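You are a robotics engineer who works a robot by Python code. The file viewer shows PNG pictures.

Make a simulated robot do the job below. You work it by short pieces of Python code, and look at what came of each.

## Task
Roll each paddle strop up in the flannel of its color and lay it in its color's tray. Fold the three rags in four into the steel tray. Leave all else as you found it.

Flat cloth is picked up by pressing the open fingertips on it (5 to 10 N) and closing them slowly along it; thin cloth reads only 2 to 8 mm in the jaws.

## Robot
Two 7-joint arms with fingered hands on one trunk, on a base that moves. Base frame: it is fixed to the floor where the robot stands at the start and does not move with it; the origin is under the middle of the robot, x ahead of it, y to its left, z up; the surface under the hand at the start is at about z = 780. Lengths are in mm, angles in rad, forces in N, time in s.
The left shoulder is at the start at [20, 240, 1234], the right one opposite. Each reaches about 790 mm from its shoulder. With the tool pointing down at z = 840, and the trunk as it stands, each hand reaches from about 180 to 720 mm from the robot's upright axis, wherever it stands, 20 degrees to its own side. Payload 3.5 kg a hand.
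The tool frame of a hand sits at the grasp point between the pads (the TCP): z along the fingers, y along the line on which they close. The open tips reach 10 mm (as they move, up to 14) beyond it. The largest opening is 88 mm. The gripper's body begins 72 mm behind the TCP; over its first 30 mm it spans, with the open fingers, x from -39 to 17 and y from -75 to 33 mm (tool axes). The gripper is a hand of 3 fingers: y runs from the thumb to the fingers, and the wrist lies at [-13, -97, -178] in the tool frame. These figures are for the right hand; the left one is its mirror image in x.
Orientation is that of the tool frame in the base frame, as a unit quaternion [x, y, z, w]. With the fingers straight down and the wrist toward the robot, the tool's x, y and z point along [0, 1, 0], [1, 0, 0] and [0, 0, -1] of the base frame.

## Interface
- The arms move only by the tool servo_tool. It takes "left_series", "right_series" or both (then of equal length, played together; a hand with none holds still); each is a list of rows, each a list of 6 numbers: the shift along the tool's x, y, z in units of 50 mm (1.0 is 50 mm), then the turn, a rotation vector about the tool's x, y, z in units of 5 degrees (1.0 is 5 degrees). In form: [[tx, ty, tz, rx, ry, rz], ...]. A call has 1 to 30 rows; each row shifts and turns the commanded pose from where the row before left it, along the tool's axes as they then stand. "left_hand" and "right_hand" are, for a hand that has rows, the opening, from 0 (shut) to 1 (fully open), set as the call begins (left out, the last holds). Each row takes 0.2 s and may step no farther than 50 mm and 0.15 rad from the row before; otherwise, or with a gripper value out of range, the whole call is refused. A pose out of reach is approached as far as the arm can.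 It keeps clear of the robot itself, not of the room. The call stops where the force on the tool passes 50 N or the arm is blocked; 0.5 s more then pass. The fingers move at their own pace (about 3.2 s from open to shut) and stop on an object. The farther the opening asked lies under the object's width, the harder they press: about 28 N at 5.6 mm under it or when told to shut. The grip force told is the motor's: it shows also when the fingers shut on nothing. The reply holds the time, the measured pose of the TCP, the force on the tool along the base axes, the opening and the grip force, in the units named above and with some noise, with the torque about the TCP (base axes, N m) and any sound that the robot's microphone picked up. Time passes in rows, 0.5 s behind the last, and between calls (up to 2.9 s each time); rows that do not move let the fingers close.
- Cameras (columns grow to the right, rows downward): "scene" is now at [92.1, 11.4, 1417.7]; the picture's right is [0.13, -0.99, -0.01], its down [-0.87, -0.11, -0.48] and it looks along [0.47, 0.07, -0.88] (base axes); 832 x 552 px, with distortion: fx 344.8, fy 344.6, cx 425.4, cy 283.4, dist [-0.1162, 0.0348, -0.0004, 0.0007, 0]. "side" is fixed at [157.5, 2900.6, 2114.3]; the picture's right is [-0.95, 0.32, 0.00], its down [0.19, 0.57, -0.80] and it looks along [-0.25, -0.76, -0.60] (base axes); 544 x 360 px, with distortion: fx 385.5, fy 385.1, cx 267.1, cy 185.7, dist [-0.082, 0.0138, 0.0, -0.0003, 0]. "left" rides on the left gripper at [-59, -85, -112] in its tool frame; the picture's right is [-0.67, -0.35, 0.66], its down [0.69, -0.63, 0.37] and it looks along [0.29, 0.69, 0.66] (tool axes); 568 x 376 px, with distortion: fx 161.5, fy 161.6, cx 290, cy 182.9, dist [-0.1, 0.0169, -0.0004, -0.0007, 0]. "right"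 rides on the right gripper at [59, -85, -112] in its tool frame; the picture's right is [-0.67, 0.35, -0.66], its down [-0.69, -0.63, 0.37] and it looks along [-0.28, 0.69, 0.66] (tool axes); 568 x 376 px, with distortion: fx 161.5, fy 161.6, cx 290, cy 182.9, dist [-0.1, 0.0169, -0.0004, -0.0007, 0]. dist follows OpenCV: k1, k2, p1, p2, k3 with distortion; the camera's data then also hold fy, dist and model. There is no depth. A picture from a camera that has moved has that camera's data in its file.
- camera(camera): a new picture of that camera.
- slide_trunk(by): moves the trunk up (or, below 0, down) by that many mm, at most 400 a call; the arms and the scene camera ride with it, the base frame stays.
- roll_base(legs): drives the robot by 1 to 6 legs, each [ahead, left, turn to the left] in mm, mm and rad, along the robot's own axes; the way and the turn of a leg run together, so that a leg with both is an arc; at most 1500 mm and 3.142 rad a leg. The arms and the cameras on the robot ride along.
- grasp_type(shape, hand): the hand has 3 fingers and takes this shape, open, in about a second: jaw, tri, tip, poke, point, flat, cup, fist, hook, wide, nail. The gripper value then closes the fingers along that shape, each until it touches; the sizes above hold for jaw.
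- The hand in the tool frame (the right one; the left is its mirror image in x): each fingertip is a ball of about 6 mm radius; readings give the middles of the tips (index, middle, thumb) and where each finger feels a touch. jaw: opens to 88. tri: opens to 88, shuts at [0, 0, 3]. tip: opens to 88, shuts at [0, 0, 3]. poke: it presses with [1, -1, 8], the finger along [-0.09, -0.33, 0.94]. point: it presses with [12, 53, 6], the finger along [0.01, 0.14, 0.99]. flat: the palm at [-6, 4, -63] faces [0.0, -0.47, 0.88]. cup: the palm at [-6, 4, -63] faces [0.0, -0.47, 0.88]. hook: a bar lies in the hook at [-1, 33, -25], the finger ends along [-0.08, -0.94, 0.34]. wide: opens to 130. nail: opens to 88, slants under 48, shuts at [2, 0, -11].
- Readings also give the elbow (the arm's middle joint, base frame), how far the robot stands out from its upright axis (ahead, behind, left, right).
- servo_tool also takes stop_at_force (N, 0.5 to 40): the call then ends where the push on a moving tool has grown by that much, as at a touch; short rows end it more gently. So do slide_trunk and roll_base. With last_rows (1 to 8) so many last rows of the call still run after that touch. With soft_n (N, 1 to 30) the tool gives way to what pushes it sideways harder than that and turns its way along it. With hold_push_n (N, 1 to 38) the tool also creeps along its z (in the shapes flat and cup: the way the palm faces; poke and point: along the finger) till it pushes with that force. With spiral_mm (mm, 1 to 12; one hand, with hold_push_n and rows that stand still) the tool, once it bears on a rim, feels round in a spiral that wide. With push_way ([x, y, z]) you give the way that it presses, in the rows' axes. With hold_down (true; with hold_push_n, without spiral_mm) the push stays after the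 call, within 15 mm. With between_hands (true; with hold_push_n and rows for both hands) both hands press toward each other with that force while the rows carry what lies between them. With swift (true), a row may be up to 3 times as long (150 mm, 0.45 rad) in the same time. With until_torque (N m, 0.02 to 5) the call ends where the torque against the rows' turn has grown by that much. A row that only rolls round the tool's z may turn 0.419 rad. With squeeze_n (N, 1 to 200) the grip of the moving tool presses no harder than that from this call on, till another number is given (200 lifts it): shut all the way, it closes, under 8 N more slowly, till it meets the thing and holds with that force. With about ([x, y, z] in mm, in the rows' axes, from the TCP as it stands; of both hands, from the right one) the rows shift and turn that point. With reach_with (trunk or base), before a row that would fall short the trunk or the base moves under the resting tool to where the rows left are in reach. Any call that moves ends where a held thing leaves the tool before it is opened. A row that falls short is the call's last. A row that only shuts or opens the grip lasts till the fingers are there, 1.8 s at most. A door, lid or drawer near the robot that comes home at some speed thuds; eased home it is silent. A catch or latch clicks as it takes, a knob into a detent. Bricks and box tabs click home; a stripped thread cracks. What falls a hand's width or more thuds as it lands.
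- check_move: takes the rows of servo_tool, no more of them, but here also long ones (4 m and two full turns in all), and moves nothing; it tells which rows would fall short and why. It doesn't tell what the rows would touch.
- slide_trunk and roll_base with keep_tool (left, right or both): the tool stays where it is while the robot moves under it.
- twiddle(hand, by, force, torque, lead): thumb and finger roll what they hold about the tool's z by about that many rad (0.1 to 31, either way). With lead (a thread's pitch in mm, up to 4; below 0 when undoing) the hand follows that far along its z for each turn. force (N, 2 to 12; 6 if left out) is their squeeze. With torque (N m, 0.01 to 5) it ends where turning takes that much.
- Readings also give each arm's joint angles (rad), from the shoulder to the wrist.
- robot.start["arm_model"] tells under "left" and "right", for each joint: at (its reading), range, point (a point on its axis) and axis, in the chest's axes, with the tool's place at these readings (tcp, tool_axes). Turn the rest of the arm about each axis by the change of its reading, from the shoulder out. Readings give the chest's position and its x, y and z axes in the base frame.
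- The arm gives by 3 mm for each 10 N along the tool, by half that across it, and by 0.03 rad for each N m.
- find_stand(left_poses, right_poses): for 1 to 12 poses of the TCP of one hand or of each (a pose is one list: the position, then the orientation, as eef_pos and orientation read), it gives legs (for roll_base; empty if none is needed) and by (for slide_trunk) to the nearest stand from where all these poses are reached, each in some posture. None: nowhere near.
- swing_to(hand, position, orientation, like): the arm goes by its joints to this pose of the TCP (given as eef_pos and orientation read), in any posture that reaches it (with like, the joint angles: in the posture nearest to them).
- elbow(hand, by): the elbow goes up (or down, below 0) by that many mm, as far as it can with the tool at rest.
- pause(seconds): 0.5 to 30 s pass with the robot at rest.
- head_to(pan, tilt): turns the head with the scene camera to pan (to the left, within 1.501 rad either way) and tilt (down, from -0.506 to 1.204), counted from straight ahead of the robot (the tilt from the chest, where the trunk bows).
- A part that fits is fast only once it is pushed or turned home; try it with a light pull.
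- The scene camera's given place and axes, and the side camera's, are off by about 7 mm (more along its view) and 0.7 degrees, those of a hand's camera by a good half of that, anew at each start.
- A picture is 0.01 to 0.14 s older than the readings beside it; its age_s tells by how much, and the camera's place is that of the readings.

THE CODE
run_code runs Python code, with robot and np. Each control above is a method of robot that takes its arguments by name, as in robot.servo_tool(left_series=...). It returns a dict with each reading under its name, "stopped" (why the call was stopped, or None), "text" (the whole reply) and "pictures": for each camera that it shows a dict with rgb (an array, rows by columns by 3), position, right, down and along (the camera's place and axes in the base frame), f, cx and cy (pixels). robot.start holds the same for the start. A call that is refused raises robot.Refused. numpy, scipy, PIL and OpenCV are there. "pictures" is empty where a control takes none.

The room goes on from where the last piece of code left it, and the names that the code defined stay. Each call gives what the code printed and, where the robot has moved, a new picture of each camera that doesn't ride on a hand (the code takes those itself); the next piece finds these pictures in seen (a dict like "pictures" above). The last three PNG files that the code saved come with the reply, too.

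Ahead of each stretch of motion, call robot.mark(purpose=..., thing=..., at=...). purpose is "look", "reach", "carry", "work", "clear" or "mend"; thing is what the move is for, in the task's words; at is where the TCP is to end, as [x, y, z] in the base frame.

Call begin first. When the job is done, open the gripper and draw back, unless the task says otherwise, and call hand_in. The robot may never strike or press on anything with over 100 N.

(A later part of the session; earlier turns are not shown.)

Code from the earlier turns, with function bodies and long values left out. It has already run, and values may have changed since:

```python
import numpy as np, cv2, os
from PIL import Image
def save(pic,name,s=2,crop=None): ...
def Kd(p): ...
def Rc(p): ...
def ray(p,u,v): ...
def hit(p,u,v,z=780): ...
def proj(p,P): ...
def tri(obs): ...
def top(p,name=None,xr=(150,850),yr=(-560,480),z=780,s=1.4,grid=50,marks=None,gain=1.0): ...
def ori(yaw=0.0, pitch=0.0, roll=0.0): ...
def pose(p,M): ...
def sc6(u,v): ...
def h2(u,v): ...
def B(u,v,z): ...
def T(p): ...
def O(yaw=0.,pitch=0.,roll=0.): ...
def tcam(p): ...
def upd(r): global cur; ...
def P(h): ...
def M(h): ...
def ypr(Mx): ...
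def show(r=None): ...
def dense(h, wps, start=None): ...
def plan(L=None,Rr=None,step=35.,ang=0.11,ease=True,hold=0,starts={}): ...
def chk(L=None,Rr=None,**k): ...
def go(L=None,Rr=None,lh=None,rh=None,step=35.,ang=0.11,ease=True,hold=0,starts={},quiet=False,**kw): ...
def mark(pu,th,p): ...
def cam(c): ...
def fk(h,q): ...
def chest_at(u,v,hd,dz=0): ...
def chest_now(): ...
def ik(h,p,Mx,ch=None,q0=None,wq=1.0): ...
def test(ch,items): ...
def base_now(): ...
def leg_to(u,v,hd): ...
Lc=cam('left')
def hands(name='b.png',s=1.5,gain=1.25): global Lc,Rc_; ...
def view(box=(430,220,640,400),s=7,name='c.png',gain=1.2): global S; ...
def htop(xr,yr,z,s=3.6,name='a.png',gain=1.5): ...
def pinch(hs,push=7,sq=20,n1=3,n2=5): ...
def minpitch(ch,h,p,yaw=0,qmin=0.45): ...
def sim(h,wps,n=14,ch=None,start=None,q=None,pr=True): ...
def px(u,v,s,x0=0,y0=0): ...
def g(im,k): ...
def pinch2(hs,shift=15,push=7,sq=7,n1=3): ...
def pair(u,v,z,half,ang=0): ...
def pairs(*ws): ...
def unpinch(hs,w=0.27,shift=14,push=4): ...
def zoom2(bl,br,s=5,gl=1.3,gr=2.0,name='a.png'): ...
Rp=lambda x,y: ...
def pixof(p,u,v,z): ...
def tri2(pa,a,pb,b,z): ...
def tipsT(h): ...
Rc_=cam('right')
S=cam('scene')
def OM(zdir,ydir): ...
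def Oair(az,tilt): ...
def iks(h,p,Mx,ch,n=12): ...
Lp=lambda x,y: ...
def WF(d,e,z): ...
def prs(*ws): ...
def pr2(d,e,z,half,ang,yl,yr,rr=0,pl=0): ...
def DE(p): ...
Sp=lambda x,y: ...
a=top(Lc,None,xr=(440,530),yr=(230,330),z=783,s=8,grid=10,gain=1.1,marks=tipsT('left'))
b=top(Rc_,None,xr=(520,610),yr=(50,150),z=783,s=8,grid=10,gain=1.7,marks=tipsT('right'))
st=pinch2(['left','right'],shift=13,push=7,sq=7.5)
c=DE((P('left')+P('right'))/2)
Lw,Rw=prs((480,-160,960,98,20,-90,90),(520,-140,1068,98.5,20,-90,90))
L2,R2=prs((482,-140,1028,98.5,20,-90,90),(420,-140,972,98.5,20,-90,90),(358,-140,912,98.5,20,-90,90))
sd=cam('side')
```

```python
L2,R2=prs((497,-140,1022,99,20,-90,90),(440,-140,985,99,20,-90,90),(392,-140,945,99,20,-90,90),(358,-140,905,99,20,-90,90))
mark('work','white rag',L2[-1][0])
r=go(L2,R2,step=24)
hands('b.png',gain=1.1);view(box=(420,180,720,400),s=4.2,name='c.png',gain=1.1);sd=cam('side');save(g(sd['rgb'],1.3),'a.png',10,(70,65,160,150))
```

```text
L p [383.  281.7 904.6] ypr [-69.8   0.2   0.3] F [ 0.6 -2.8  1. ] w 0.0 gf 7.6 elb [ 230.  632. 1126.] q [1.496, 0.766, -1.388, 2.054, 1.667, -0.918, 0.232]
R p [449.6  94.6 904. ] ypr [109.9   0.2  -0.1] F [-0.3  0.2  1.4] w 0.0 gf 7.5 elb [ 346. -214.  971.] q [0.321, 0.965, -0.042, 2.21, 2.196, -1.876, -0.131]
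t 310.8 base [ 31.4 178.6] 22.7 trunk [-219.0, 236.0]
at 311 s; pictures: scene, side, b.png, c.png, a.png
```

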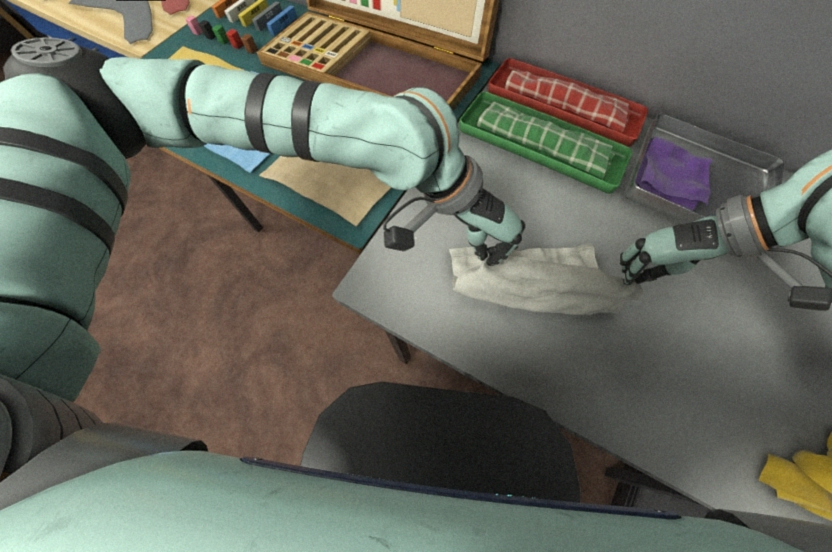

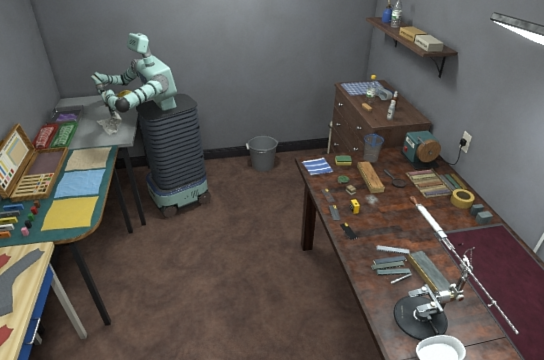

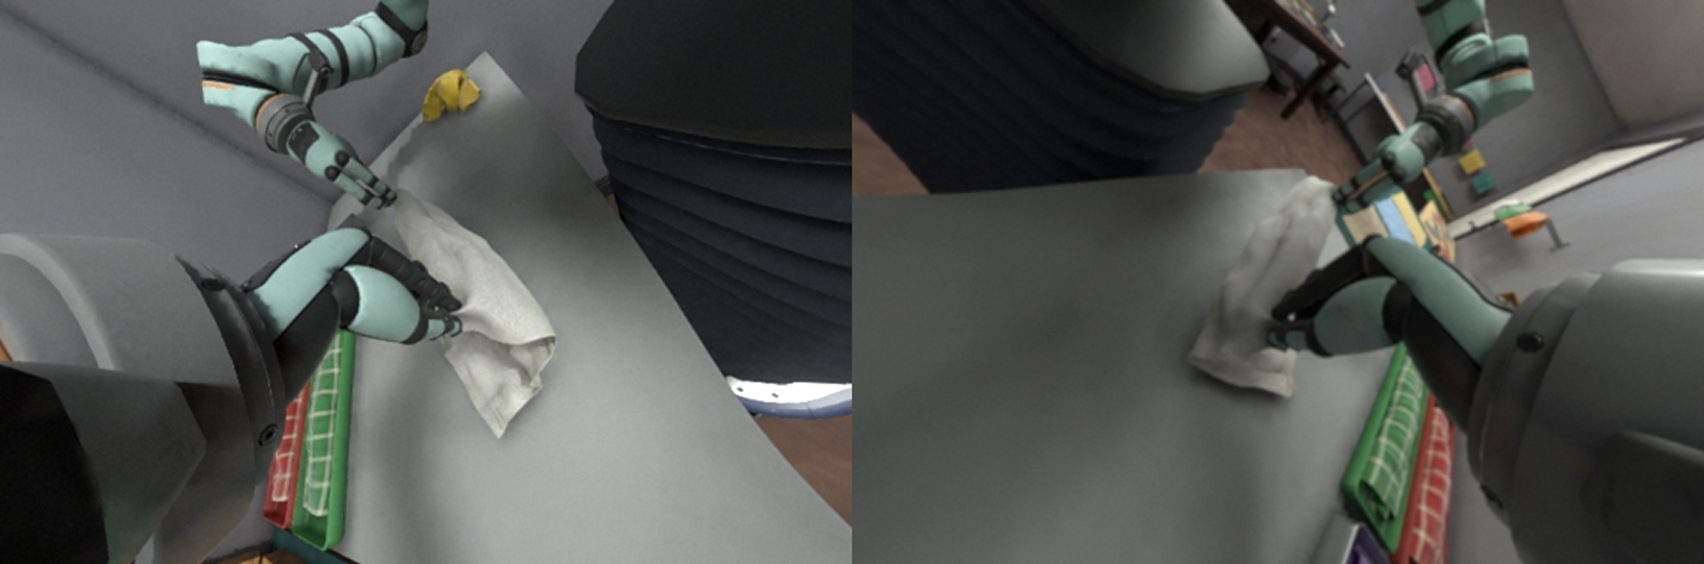

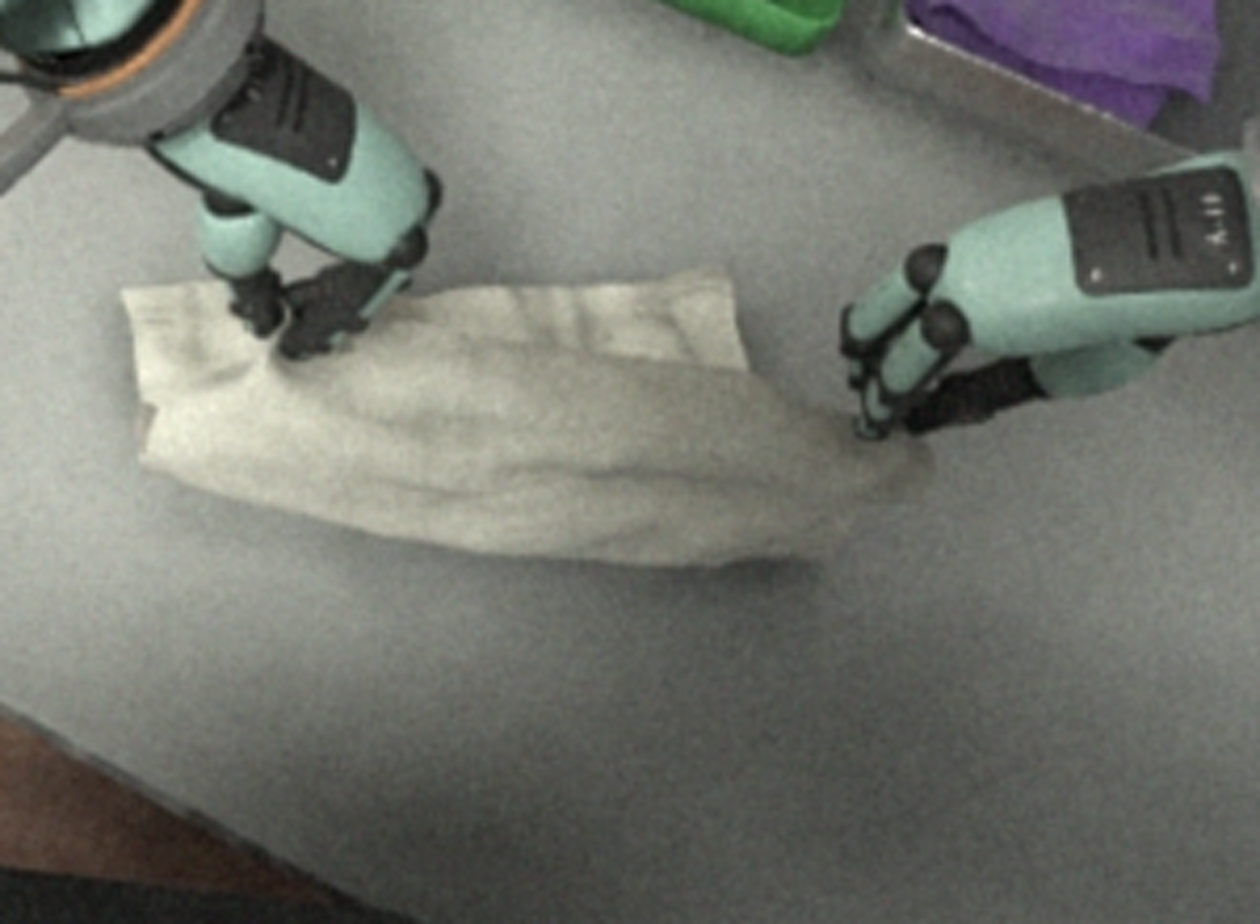

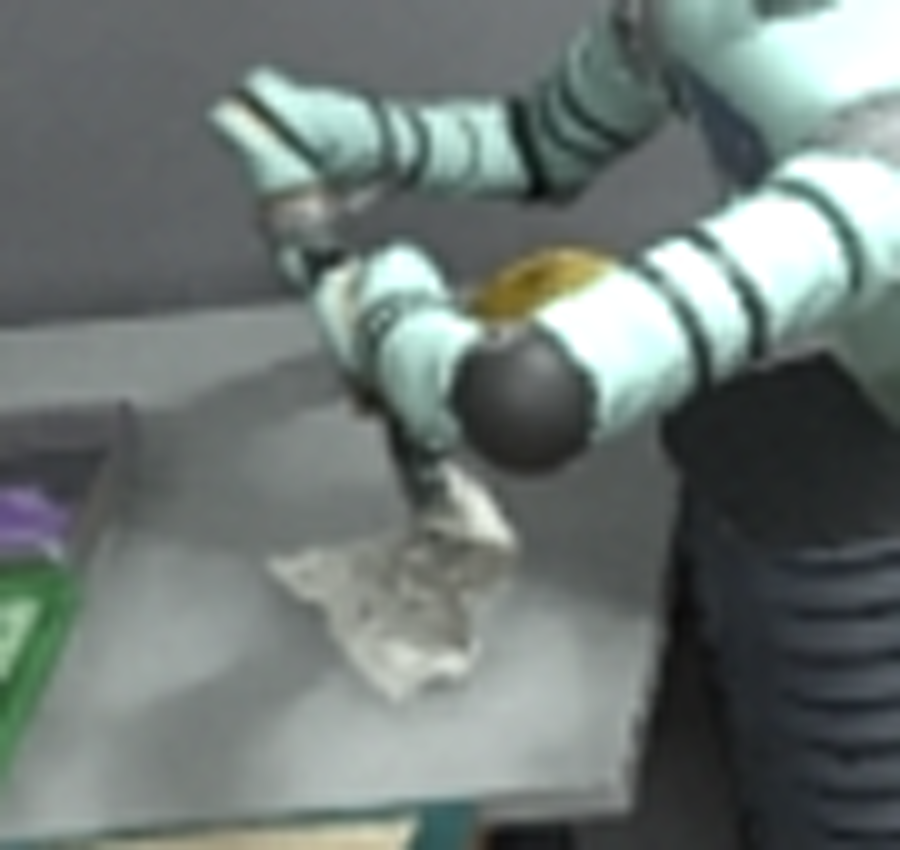

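```python
Sp=lambda x,y:(420+x/4.2,180+y/4.2)
E_=tri([(S,*Sp(122,290)),(Lc,500/1.5,438/1.5)]);K_=tri([(S,*Sp(730,272)),(Rc_,(1290-852)/1.5,398/1.5)])
print(E_,DE(E_[0]),K_,DE(K_[0]),DE(P('left')),DE(P('right')))
print(np.linalg.norm(E_[0]-K_[0]))
print(DE(hit(Rc_,(1190-852)/1.5,358/1.5,795)),DE(hit(Lc,540/1.5,385/1.5,790)))
```

```text
(array([419.4, 354.2, 797.3]), [2.1469579236552776, 2.1469579236551963]) [426.  13. 797.] (array([548.2, 139.3, 803.8]), [1.5428423338217758, 1.5428423338214885]) [ 462. -236.  804.] [364. -40. 905.] [ 354. -239.  904.]
250.69096722126488
[ 347. -255.  795.] [369.  -3. 790.]
at 311 s; pictures: none, as the robot has not moved
```

```python
Lw,Rw=prs((400,-125,872,99,26,-90,90),(430,-113,828,99,31,-90,88))
print(chk(Lw,Rw))
mark('work','white rag',WF(418,-15,795))
r=go(Lw,Rw,step=22)
hands('b.png',gain=1.1);view(box=(420,180,720,400),s=4.2,name='c.png',gain=1.1);top(S,'a.png',xr=(280,600),yr=(40,400),z=795,s=3,grid=20,gain=1.3);
```

```text
every row is in reach
left fingertips at the last pose, as now bent (base frame): [[455.0, 259.0, 822.0], [469.0, 267.0, 822.0], [458.0, 271.0, 823.0]]
right fingertips at the last pose, as now bent (base frame): [[532.0, 89.0, 822.0], [548.0, 89.0, 822.0], [542.0, 77.0, 823.0]]
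L p [420.8 325.4 827.3] ypr [-59.4  -0.3   0.1] F [ 1.2 -2.6 -0.7] w 0.0 gf 7.4 elb [ 214.  638. 1079.] q [1.333, 0.756, -1.429, 1.881, 1.489, -0.824, 0.215]
R p [522.6 155.4 828. ] ypr [119.  -0.   0.] F [-2.7 -0.9  1.1] w 0.0 gf 7.5 elb [ 385. -125.  937.] q [0.564, 0.714, -0.262, 1.735, 2.061, -1.965, -0.438]
t 312.7 base [ 31.4 178.6] 22.7 trunk [-219.0, 236.0]
at 313 s; pictures: scene, side, b.png, c.png, a.png
```

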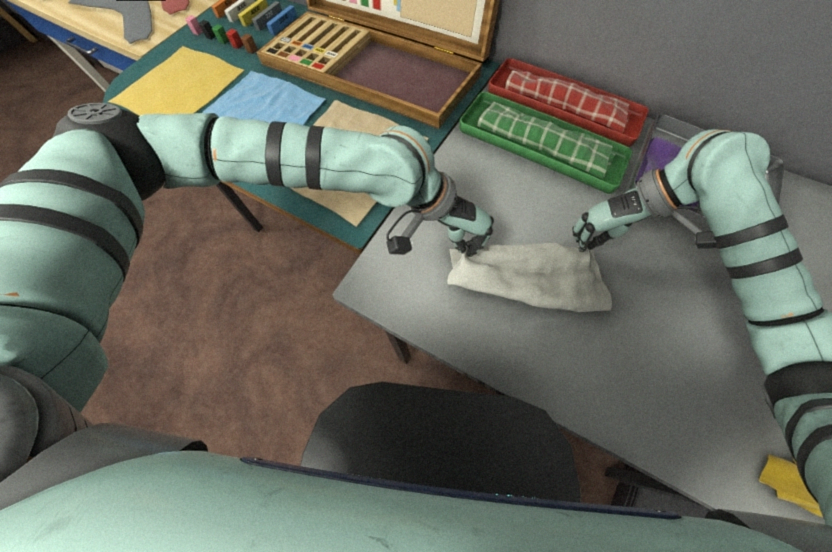

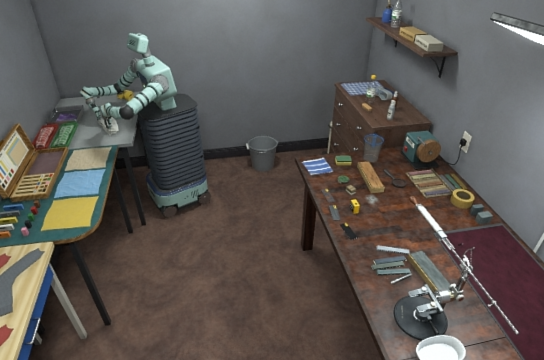

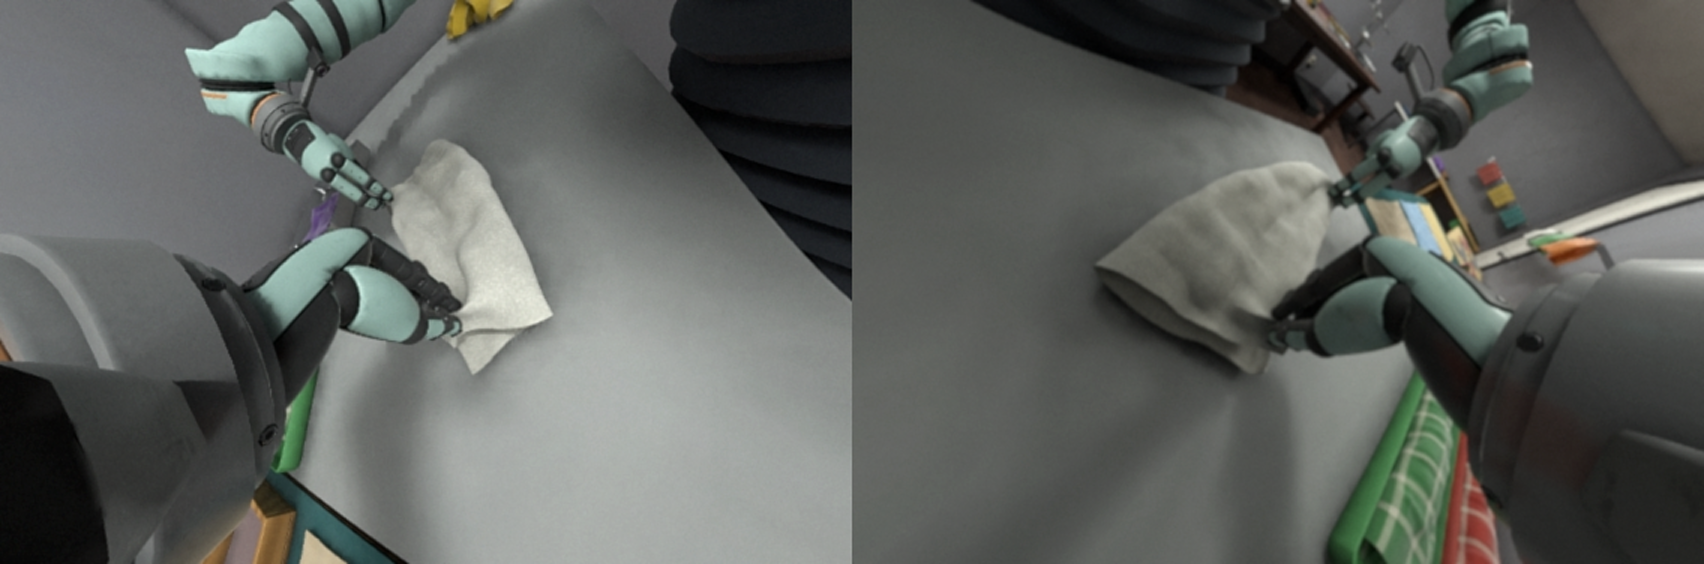

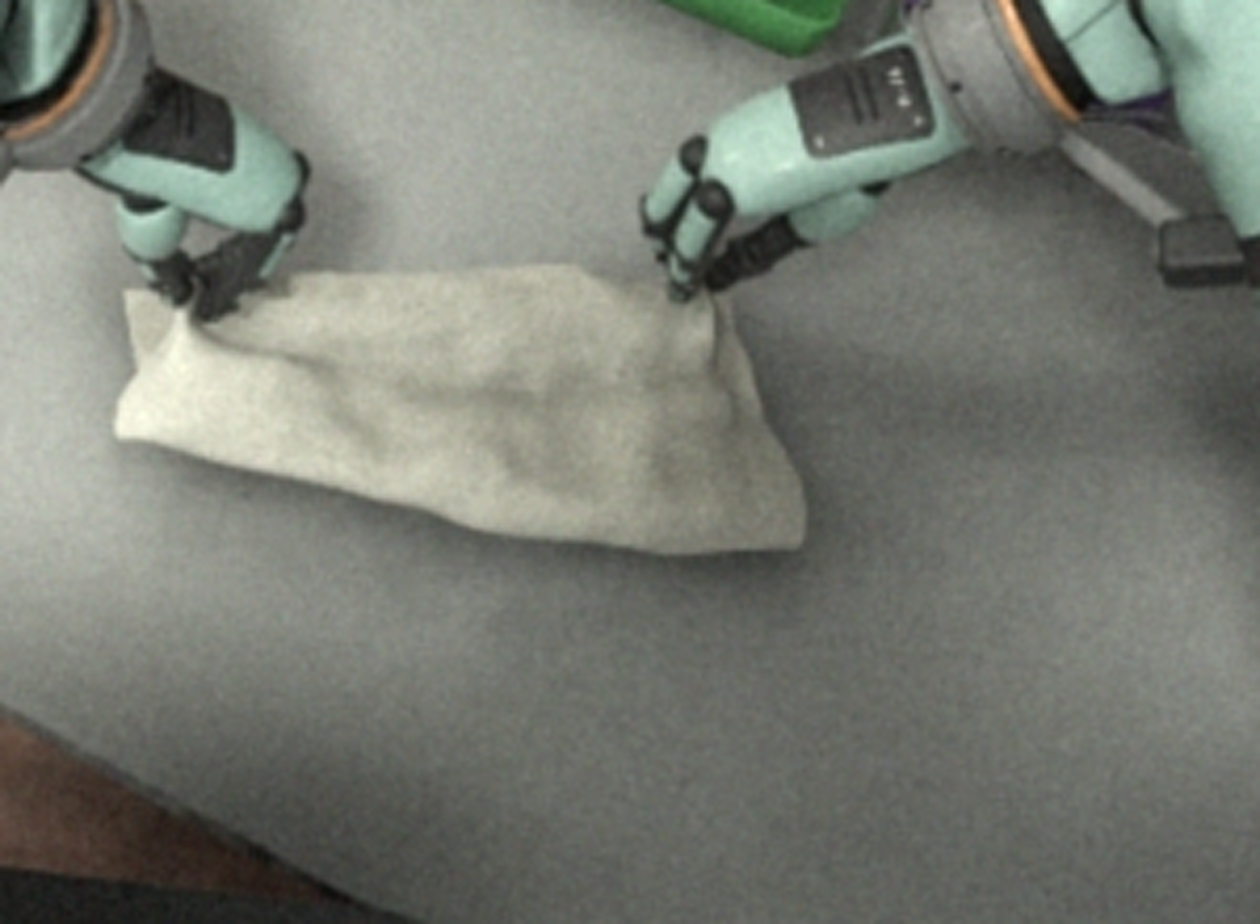

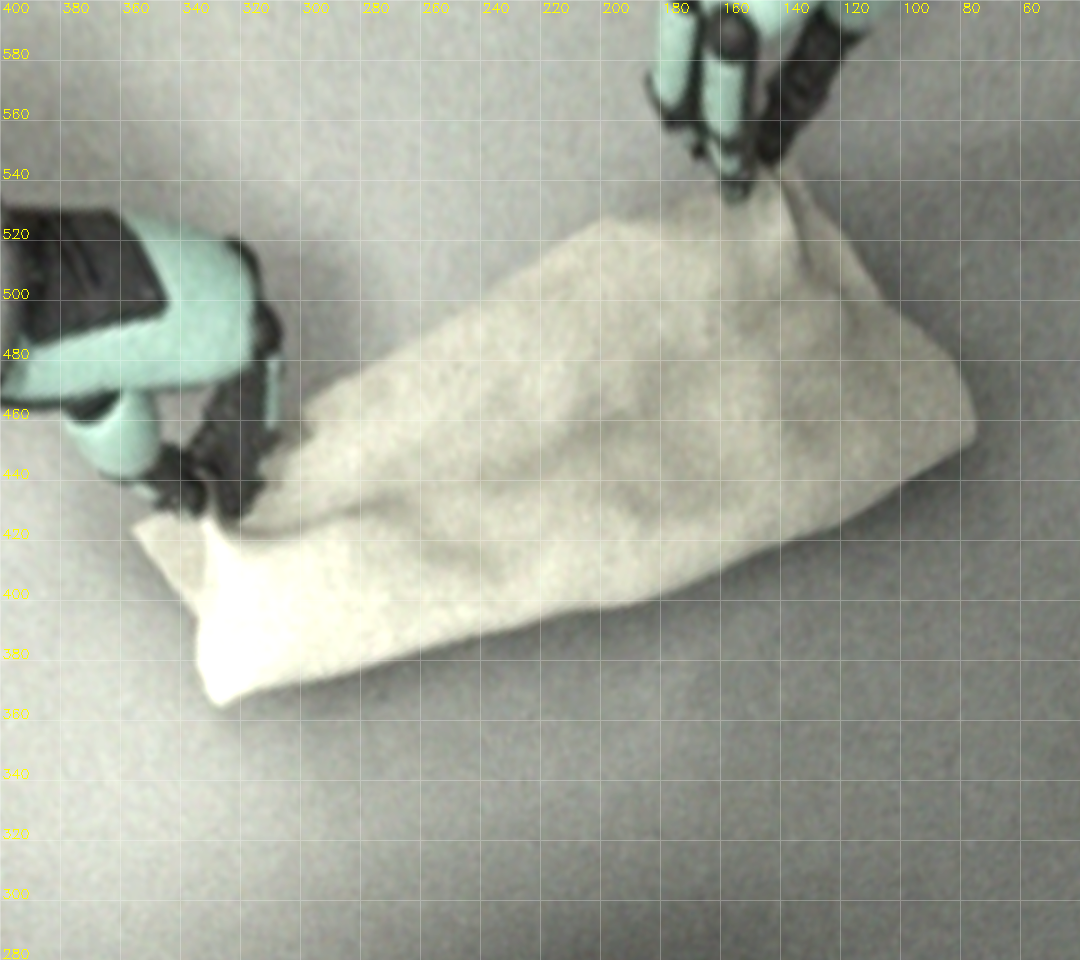

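```python
save(g(Lc['rgb'],1.2),'a.png',10,(270,160,390,270))
save(g(Rc_['rgb'],1.9),'b.png',7,(150,100,320,270))
sd=cam('side');save(g(sd['rgb'],1.1),'c.png',16,(88,105,138,145))
Sp=lambda x,y:(420+x/4.2,180+y/4.2)
print(tri([(S,*Sp(115,432)),(Lc,552/1.5,315/1.5)]),tri([(S,*Sp(802,545)),(Rc_,(1095-852)/1.5,265/1.5)]))
```

```text
(array([361.8, 326.8, 803.8]), [0.7461372040921626, 0.7461372040922066]) (array([454.4,  76.6, 798. ]), [2.3985058788933444, 2.398505878893374])
at 313 s; pictures: a.png, b.png, c.png
```

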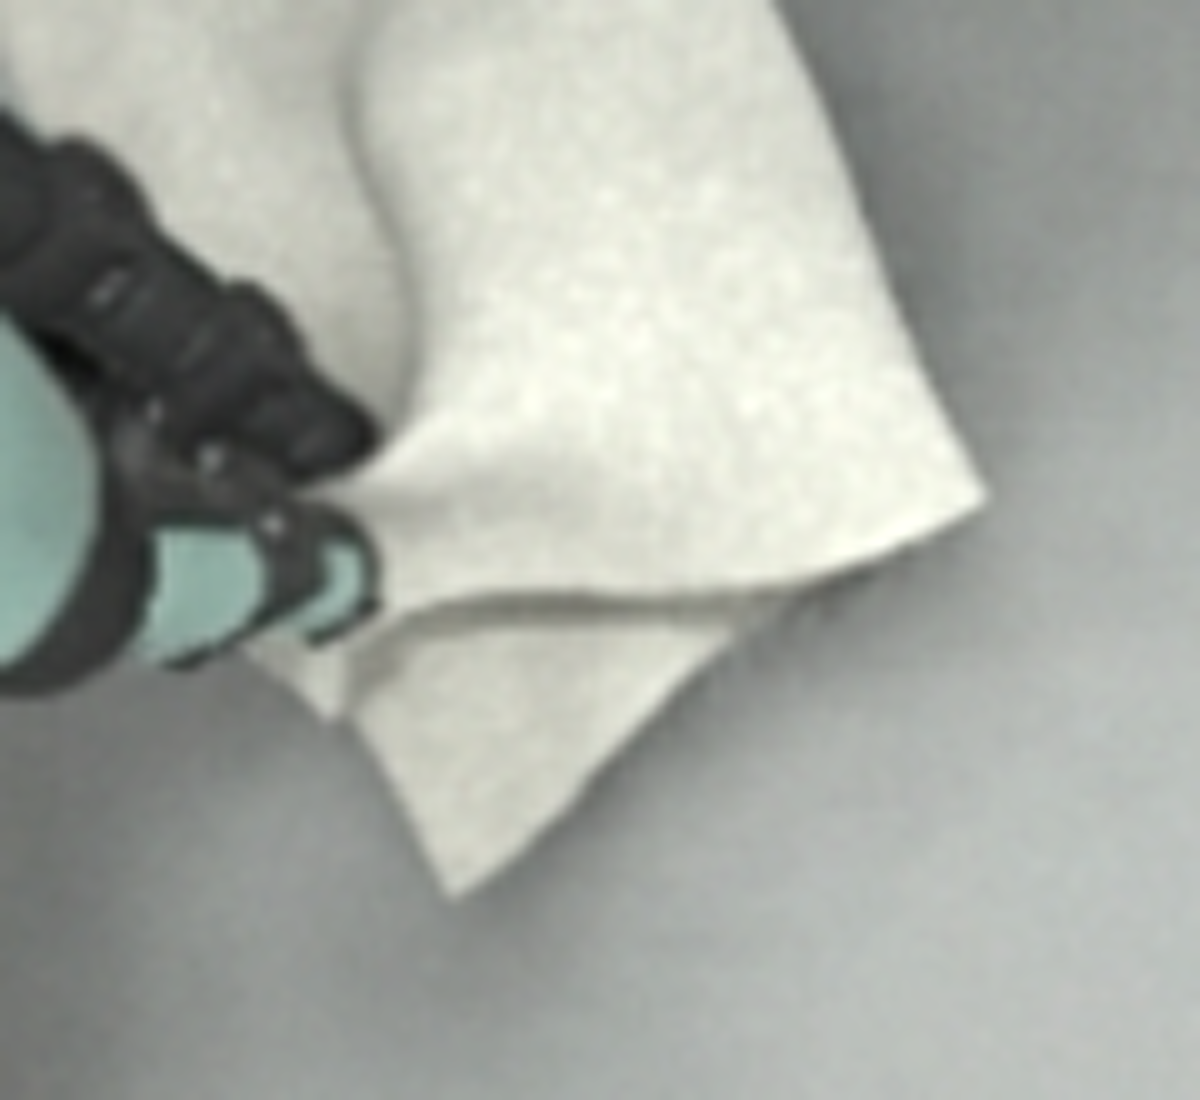

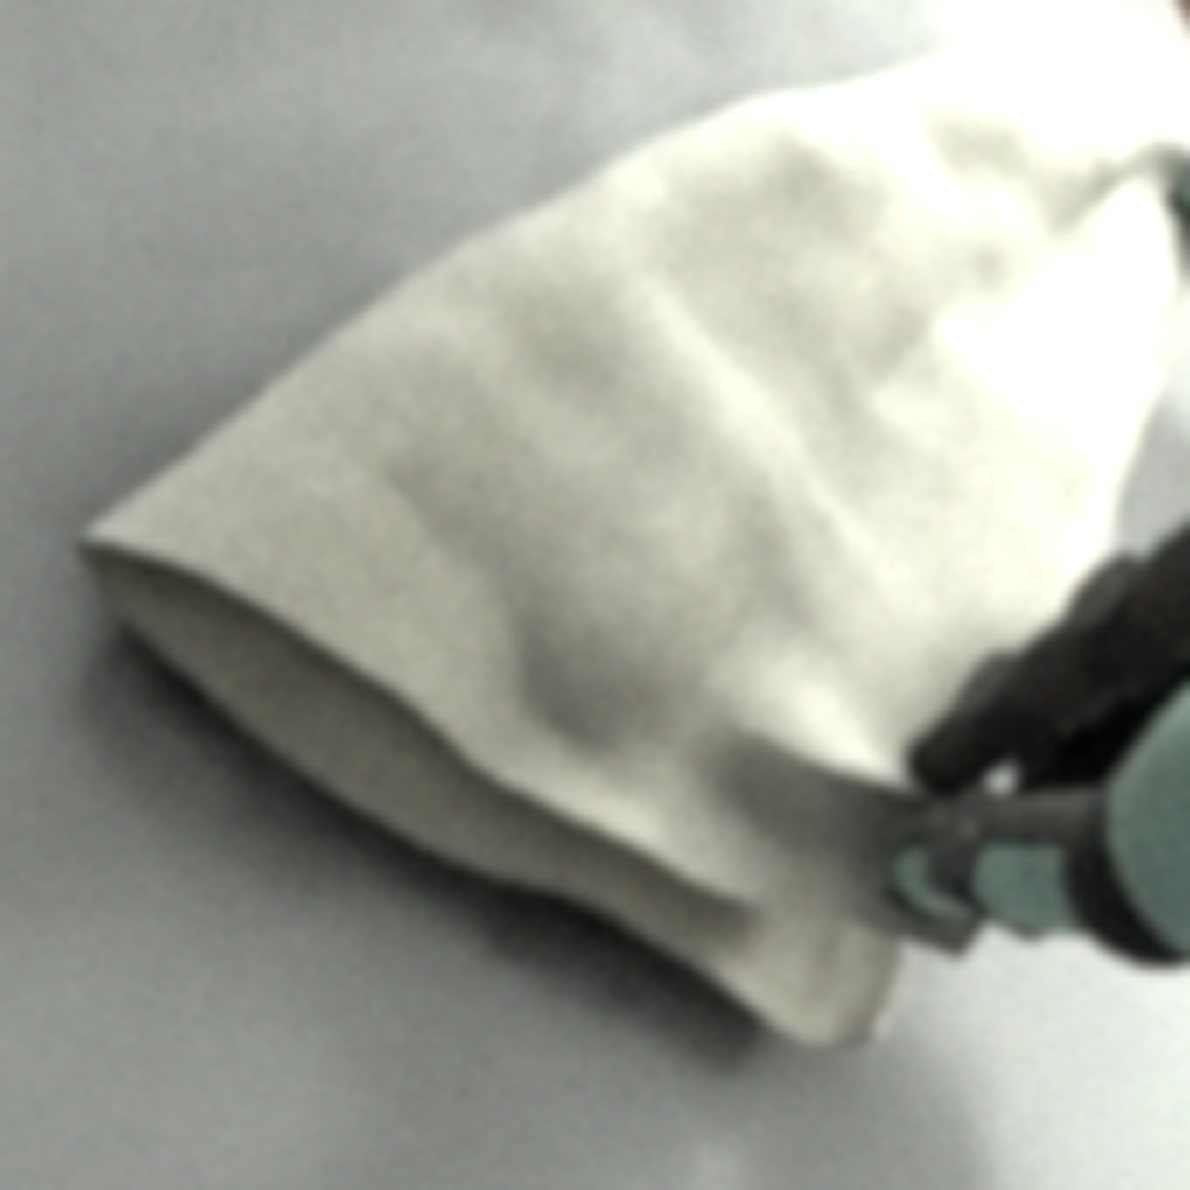

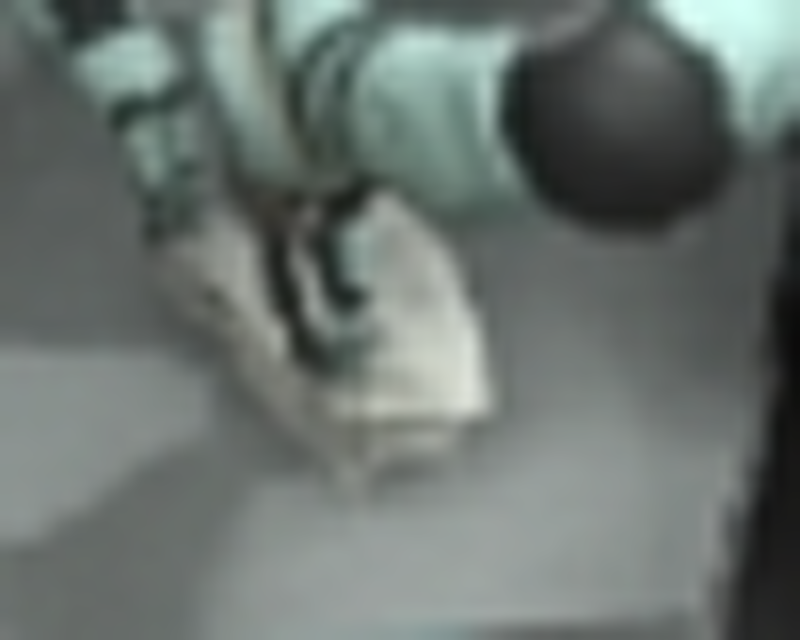

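```python
Lw,Rw=prs((455,-130,940,99,26,-90,90),(505,-160,1040,99,19,-90,90),(522,-168,1060,99,17,-90,90))
L2,R2=prs((497,-170,1022,99,17,-90,90),(440,-170,985,99,17,-90,90),(385,-170,938,99,17,-90,90),(325,-170,878,99,17,-90,90),(268,-170,812,99,17,-90,90))
print(chk(Lw,Rw))
o=sim('left',Lw+L2,n=8);o=sim('right',Rw+R2,n=8)
```

```text
every row is in reach
left fingertips at the last pose, as now bent (base frame): [[580.0, 239.0, 1055.0], [595.0, 244.0, 1055.0], [585.0, 250.0, 1056.0]]
right fingertips at the last pose, as now bent (base frame): [[612.0, 55.0, 1054.0], [628.0, 52.0, 1054.0], [619.0, 42.0, 1055.0]]
[421. 325. 827.] 0.0 [ 217.  637. 1078.] [ 383.  414. 1006.] [1.33, 0.76, -1.43, 1.88, 1.49, -0.82, 0.2]
[458. 323. 940.] 0.0 [ 237.  630. 1141.] [ 427.  416. 1118.] [1.54, 0.77, -1.31, 1.8, 1.93, -1.0, 0.04]
[ 527.  319. 1040.] 0.0 [ 274.  579. 1182.] [ 507.  415. 1218.] [1.72, 0.61, -1.18, 1.36, 2.34, -1.34, -0.2]
[ 549.  319. 1060.] 0.0 [ 286.  556. 1190.] [ 533.  416. 1238.] [1.76, 0.54, -1.15, 1.17, 2.43, -1.45, -0.28]
[ 527.  308. 1022.] 0.0 [ 279.  573. 1171.] [ 510.  404. 1200.] [1.69, 0.57, -1.18, 1.35, 2.32, -1.32, -0.23]
[474. 286. 985.] 0.0 [ 265.  595. 1156.] [ 458.  382. 1163.] [1.62, 0.65, -1.23, 1.65, 2.14, -1.16, -0.09]
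[423. 265. 938.] 0.0 [ 257.  606. 1134.] [ 407.  361. 1116.] [1.55, 0.67, -1.3, 1.87, 1.89, -1.03, 0.08]
[368. 242. 878.] 0.0 [ 251.  605. 1092.] [ 352.  338. 1056.] [1.43, 0.63, -1.39, 2.03, 1.55, -0.96, 0.3]
[315. 220. 812.] 0.0 [ 234.  593. 1027.] [299. 316. 990.] [1.23, 0.55, -1.47, 2.1, 1.21, -0.99, 0.47]
[523. 155. 828.] 0.0 [ 389. -125.  935.] [ 581.   77. 1006.] [0.57, 0.71, -0.27, 1.73, 2.06, -1.97, -0.44]
[545. 145. 940.] 0.0 [ 433. -142. 1005.] [ 599.   63. 1118.] [0.76, 0.91, -0.26, 1.77, 2.33, -2.01, -0.22]
[ 591.  132. 1040.] 0.0 [ 463. -139. 1078.] [ 635.   44. 1218.] [1.02, 1.04, -0.3, 1.6, 2.51, -2.09, -0.09]
[ 607.  130. 1060.] 0.0 [ 470. -133. 1094.] [ 647.   41. 1238.] [1.09, 1.05, -0.32, 1.52, 2.54, -2.11, -0.07]
[ 584.  119. 1022.] 0.0 [ 452. -155. 1065.] [ 625.   30. 1200.] [0.92, 1.06, -0.25, 1.67, 2.47, -2.04, -0.09]
[532.  97. 985.] 0.0 [ 414. -195. 1035.] [ 572.    8. 1163.] [0.66, 1.1, -0.12, 1.92, 2.41, -1.95, -0.09]
[481.  75. 938.] 0.0 [ 365. -224. 1000.] [ 522.  -14. 1116.] [0.38, 1.06, 0.01, 2.12, 2.31, -1.89, -0.12]
[426.  52. 878.] 0.0 [ 292. -243.  958.] [ 466.  -37. 1056.] [0.07, 0.94, 0.1, 2.28, 2.15, -1.86, -0.22]
[373.  30. 812.] 0.0 [ 201. -241.  924.] [414. -59. 990.] [-0.2, 0.75, 0.13, 2.34, 1.96, -1.87, -0.41]
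at 313 s; pictures: scene, side
```

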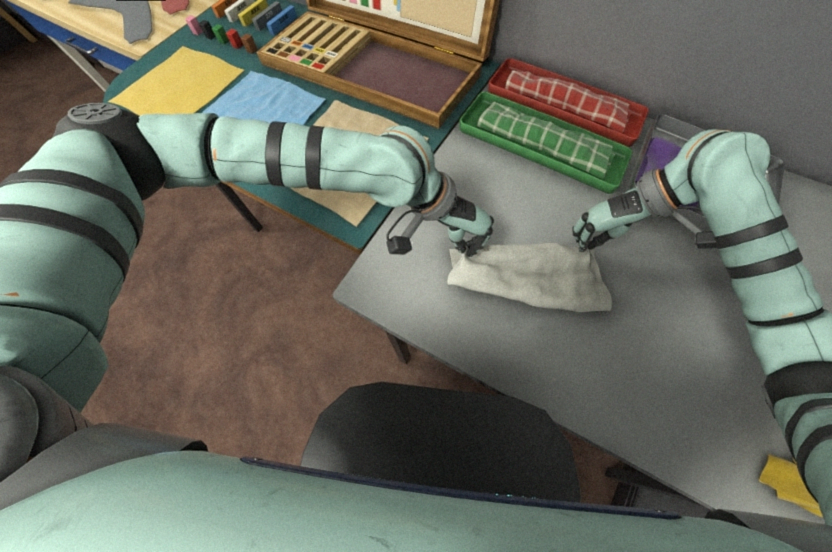

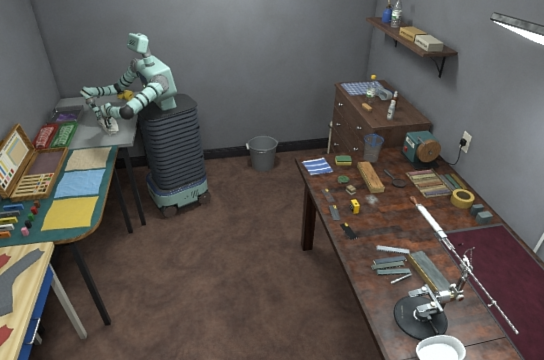

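```python
Lw,Rw=prs((460,-130,940,99,26,-88,90),(520,-160,1035,99,19,-80,88),(548,-168,1056,99,17,-76,86))
L2,R2=prs((524,-170,1020,99,17,-78,86),(470,-170,972,99,17,-84,88),(400,-170,905,99,17,-90,90),(335,-170,845,99,17,-90,90),(275,-170,810,99,17,-90,90))
print(chk(Lw,Rw))
mark('mend','white rag',Lw[-1][0])
r=go(Lw,Rw,step=32,quiet=True)
mark('mend','white rag',L2[-1][0])
r=go(L2,R2,step=26)
hands('b.png',gain=1.1);view(box=(420,180,720,400),s=4.2,name='c.png',gain=1.1);top(S,'a.png',xr=(260,640),yr=(-20,380),z=790,s=2.8,grid=20,gain=1.3);
```

```text
every row is in reach
left fingertips at the last pose, as now bent (base frame): [[607.0, 244.0, 1051.0], [621.0, 252.0, 1051.0], [609.0, 256.0, 1052.0]]
right fingertips at the last pose, as now bent (base frame): [[638.0, 62.0, 1050.0], [653.0, 59.0, 1050.0], [644.0, 49.0, 1051.0]]
L p [323.8 223.1 808.7] ypr [-72.6   0.    0.2] F [ 0.8 -2.8  1.1] w 0.0 gf 7.2 elb [ 238.  594. 1042.] q [1.286, 0.557, -1.515, 2.072, 1.215, -0.925, 0.461]
R p [381.6  34.7 808.4] ypr [106.9   0.3  -0.4] F [0.4 3.1 1. ] w 0.0 gf 7.8 elb [ 208. -241.  927.] q [-0.173, 0.768, 0.101, 2.311, 1.943, -1.826, -0.435]
t 318.8 base [ 31.4 178.6] 22.7 trunk [-219.0, 236.0]
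at 319 s; pictures: scene, side, b.png, c.png, a.png
```

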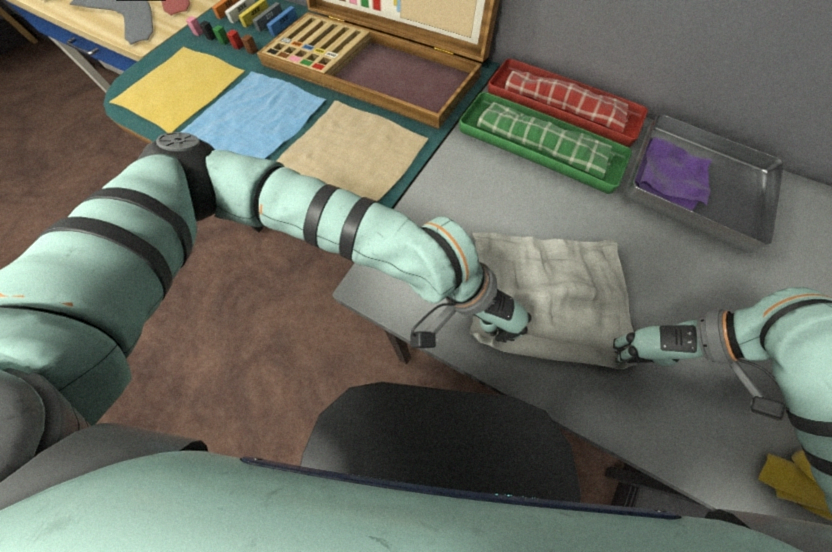

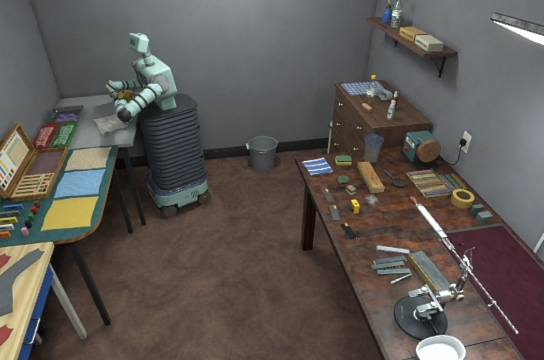

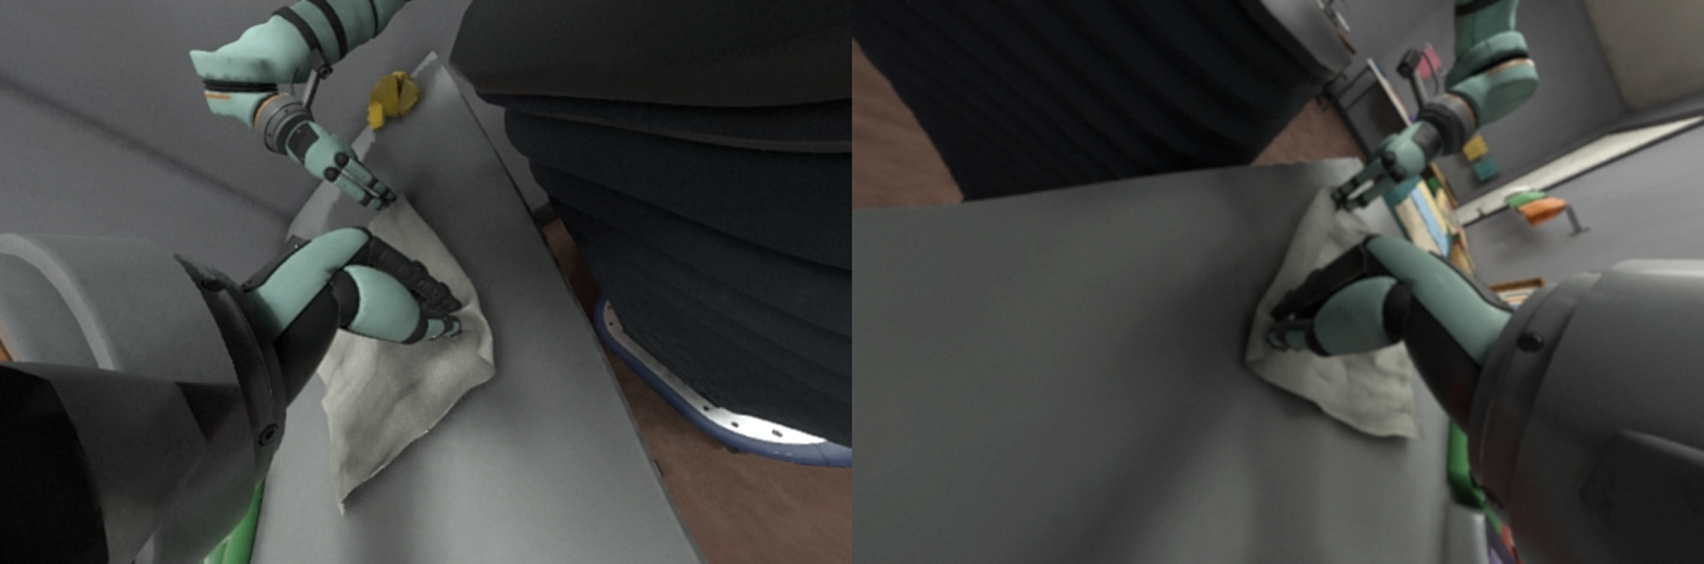

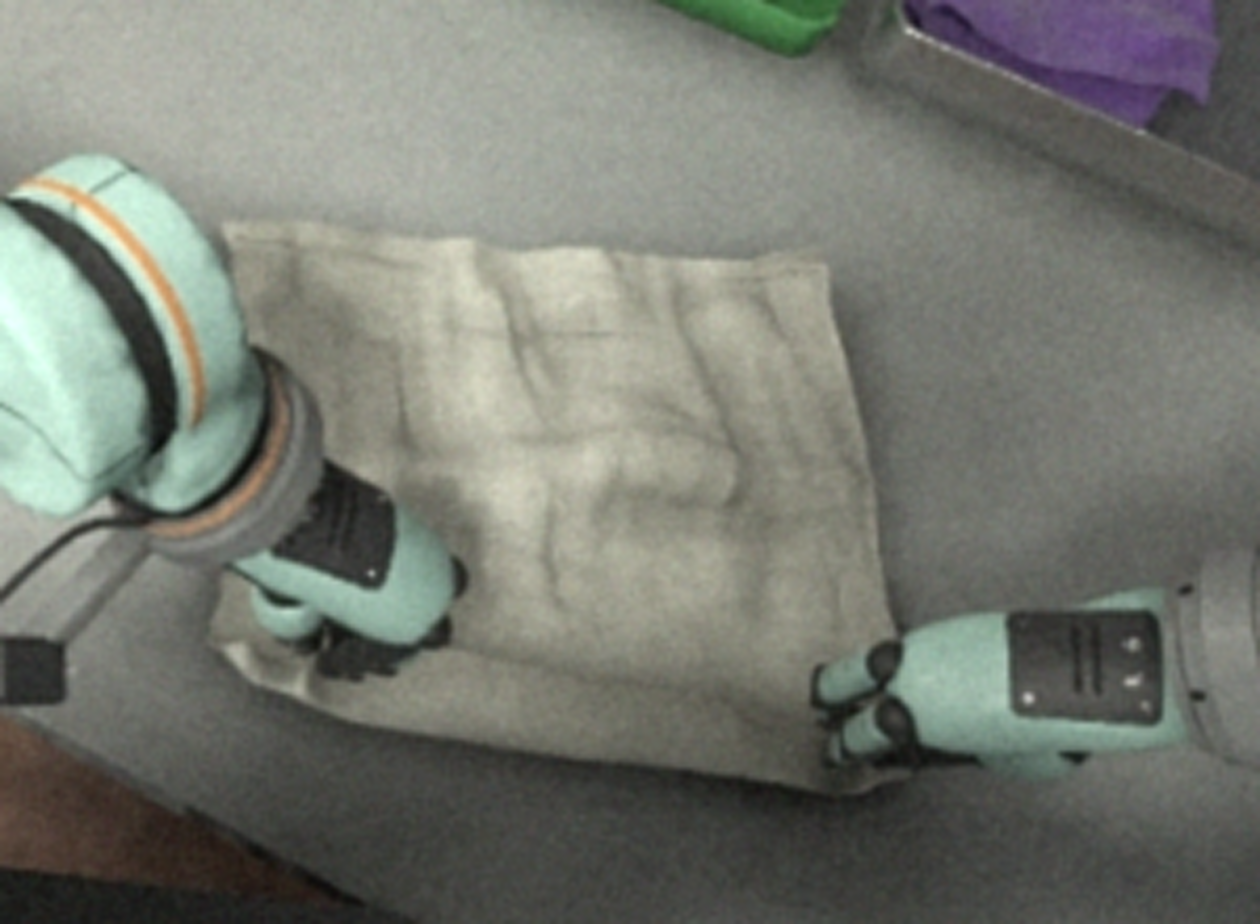

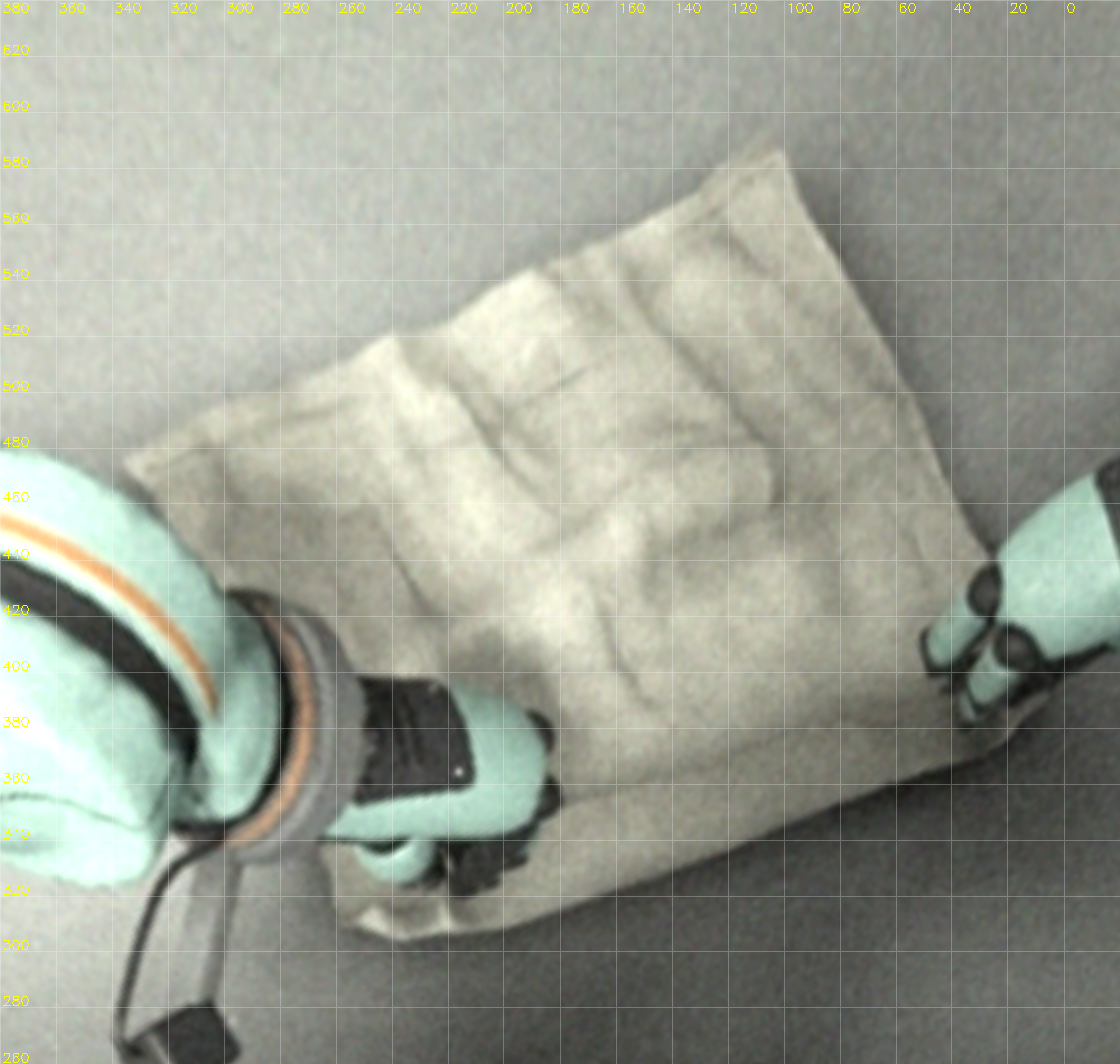

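```python
mark('clear','white rag',WF(245,-71,822))
Lw,Rw=prs((252,-170,820,99,17,-90,90))
r=go(Lw,Rw,step=15,quiet=True)
Lw,Rw=prs((238,-170,818,101,17,-90,90))
r=go(Lw,Rw,step=4,lh=0.3,rh=0.3,quiet=True)
mark('reach','white rag',(375,290,860))
pl,pr=P('left'),P('right')
r=go([(pl+[-3,5,45],None),((345,300,880),O(-25,0))],[(pr+[-3,-5,45],None),((440,15,875),O(62,0))],step=30,lh=0.33,rh=0.33)
hands('b.png',gain=1.1);view(box=(420,180,720,400),s=4.2,name='c.png',gain=1.1);top(S,'a.png',xr=(240,640),yr=(-30,380),z=790,s=2.7,grid=20,gain=1.3);
```

```text
L p [345.1 299.8 879.8] ypr [-25.    0.1  -0.2] F [-0.3 -0.7  0.3] w 25.9 gf 0.1 elb [ 209.  636. 1064.] q [1.272, 0.738, -1.347, 2.375, 1.075, -1.517, 1.578]
R p [439.5  15.6 874.6] ypr [62.   0.3 -0. ] F [-1.4 -2.2 -1. ] w 30.1 gf 0.0 elb [ 286. -301. 1190.] q [-0.668, 1.733, 0.305, 2.429, 1.286, -0.531, 0.384]
t 325.3 base [ 31.4 178.6] 22.7 trunk [-219.0, 236.0]
at 325 s; pictures: scene, side, b.png, c.png, a.png
```

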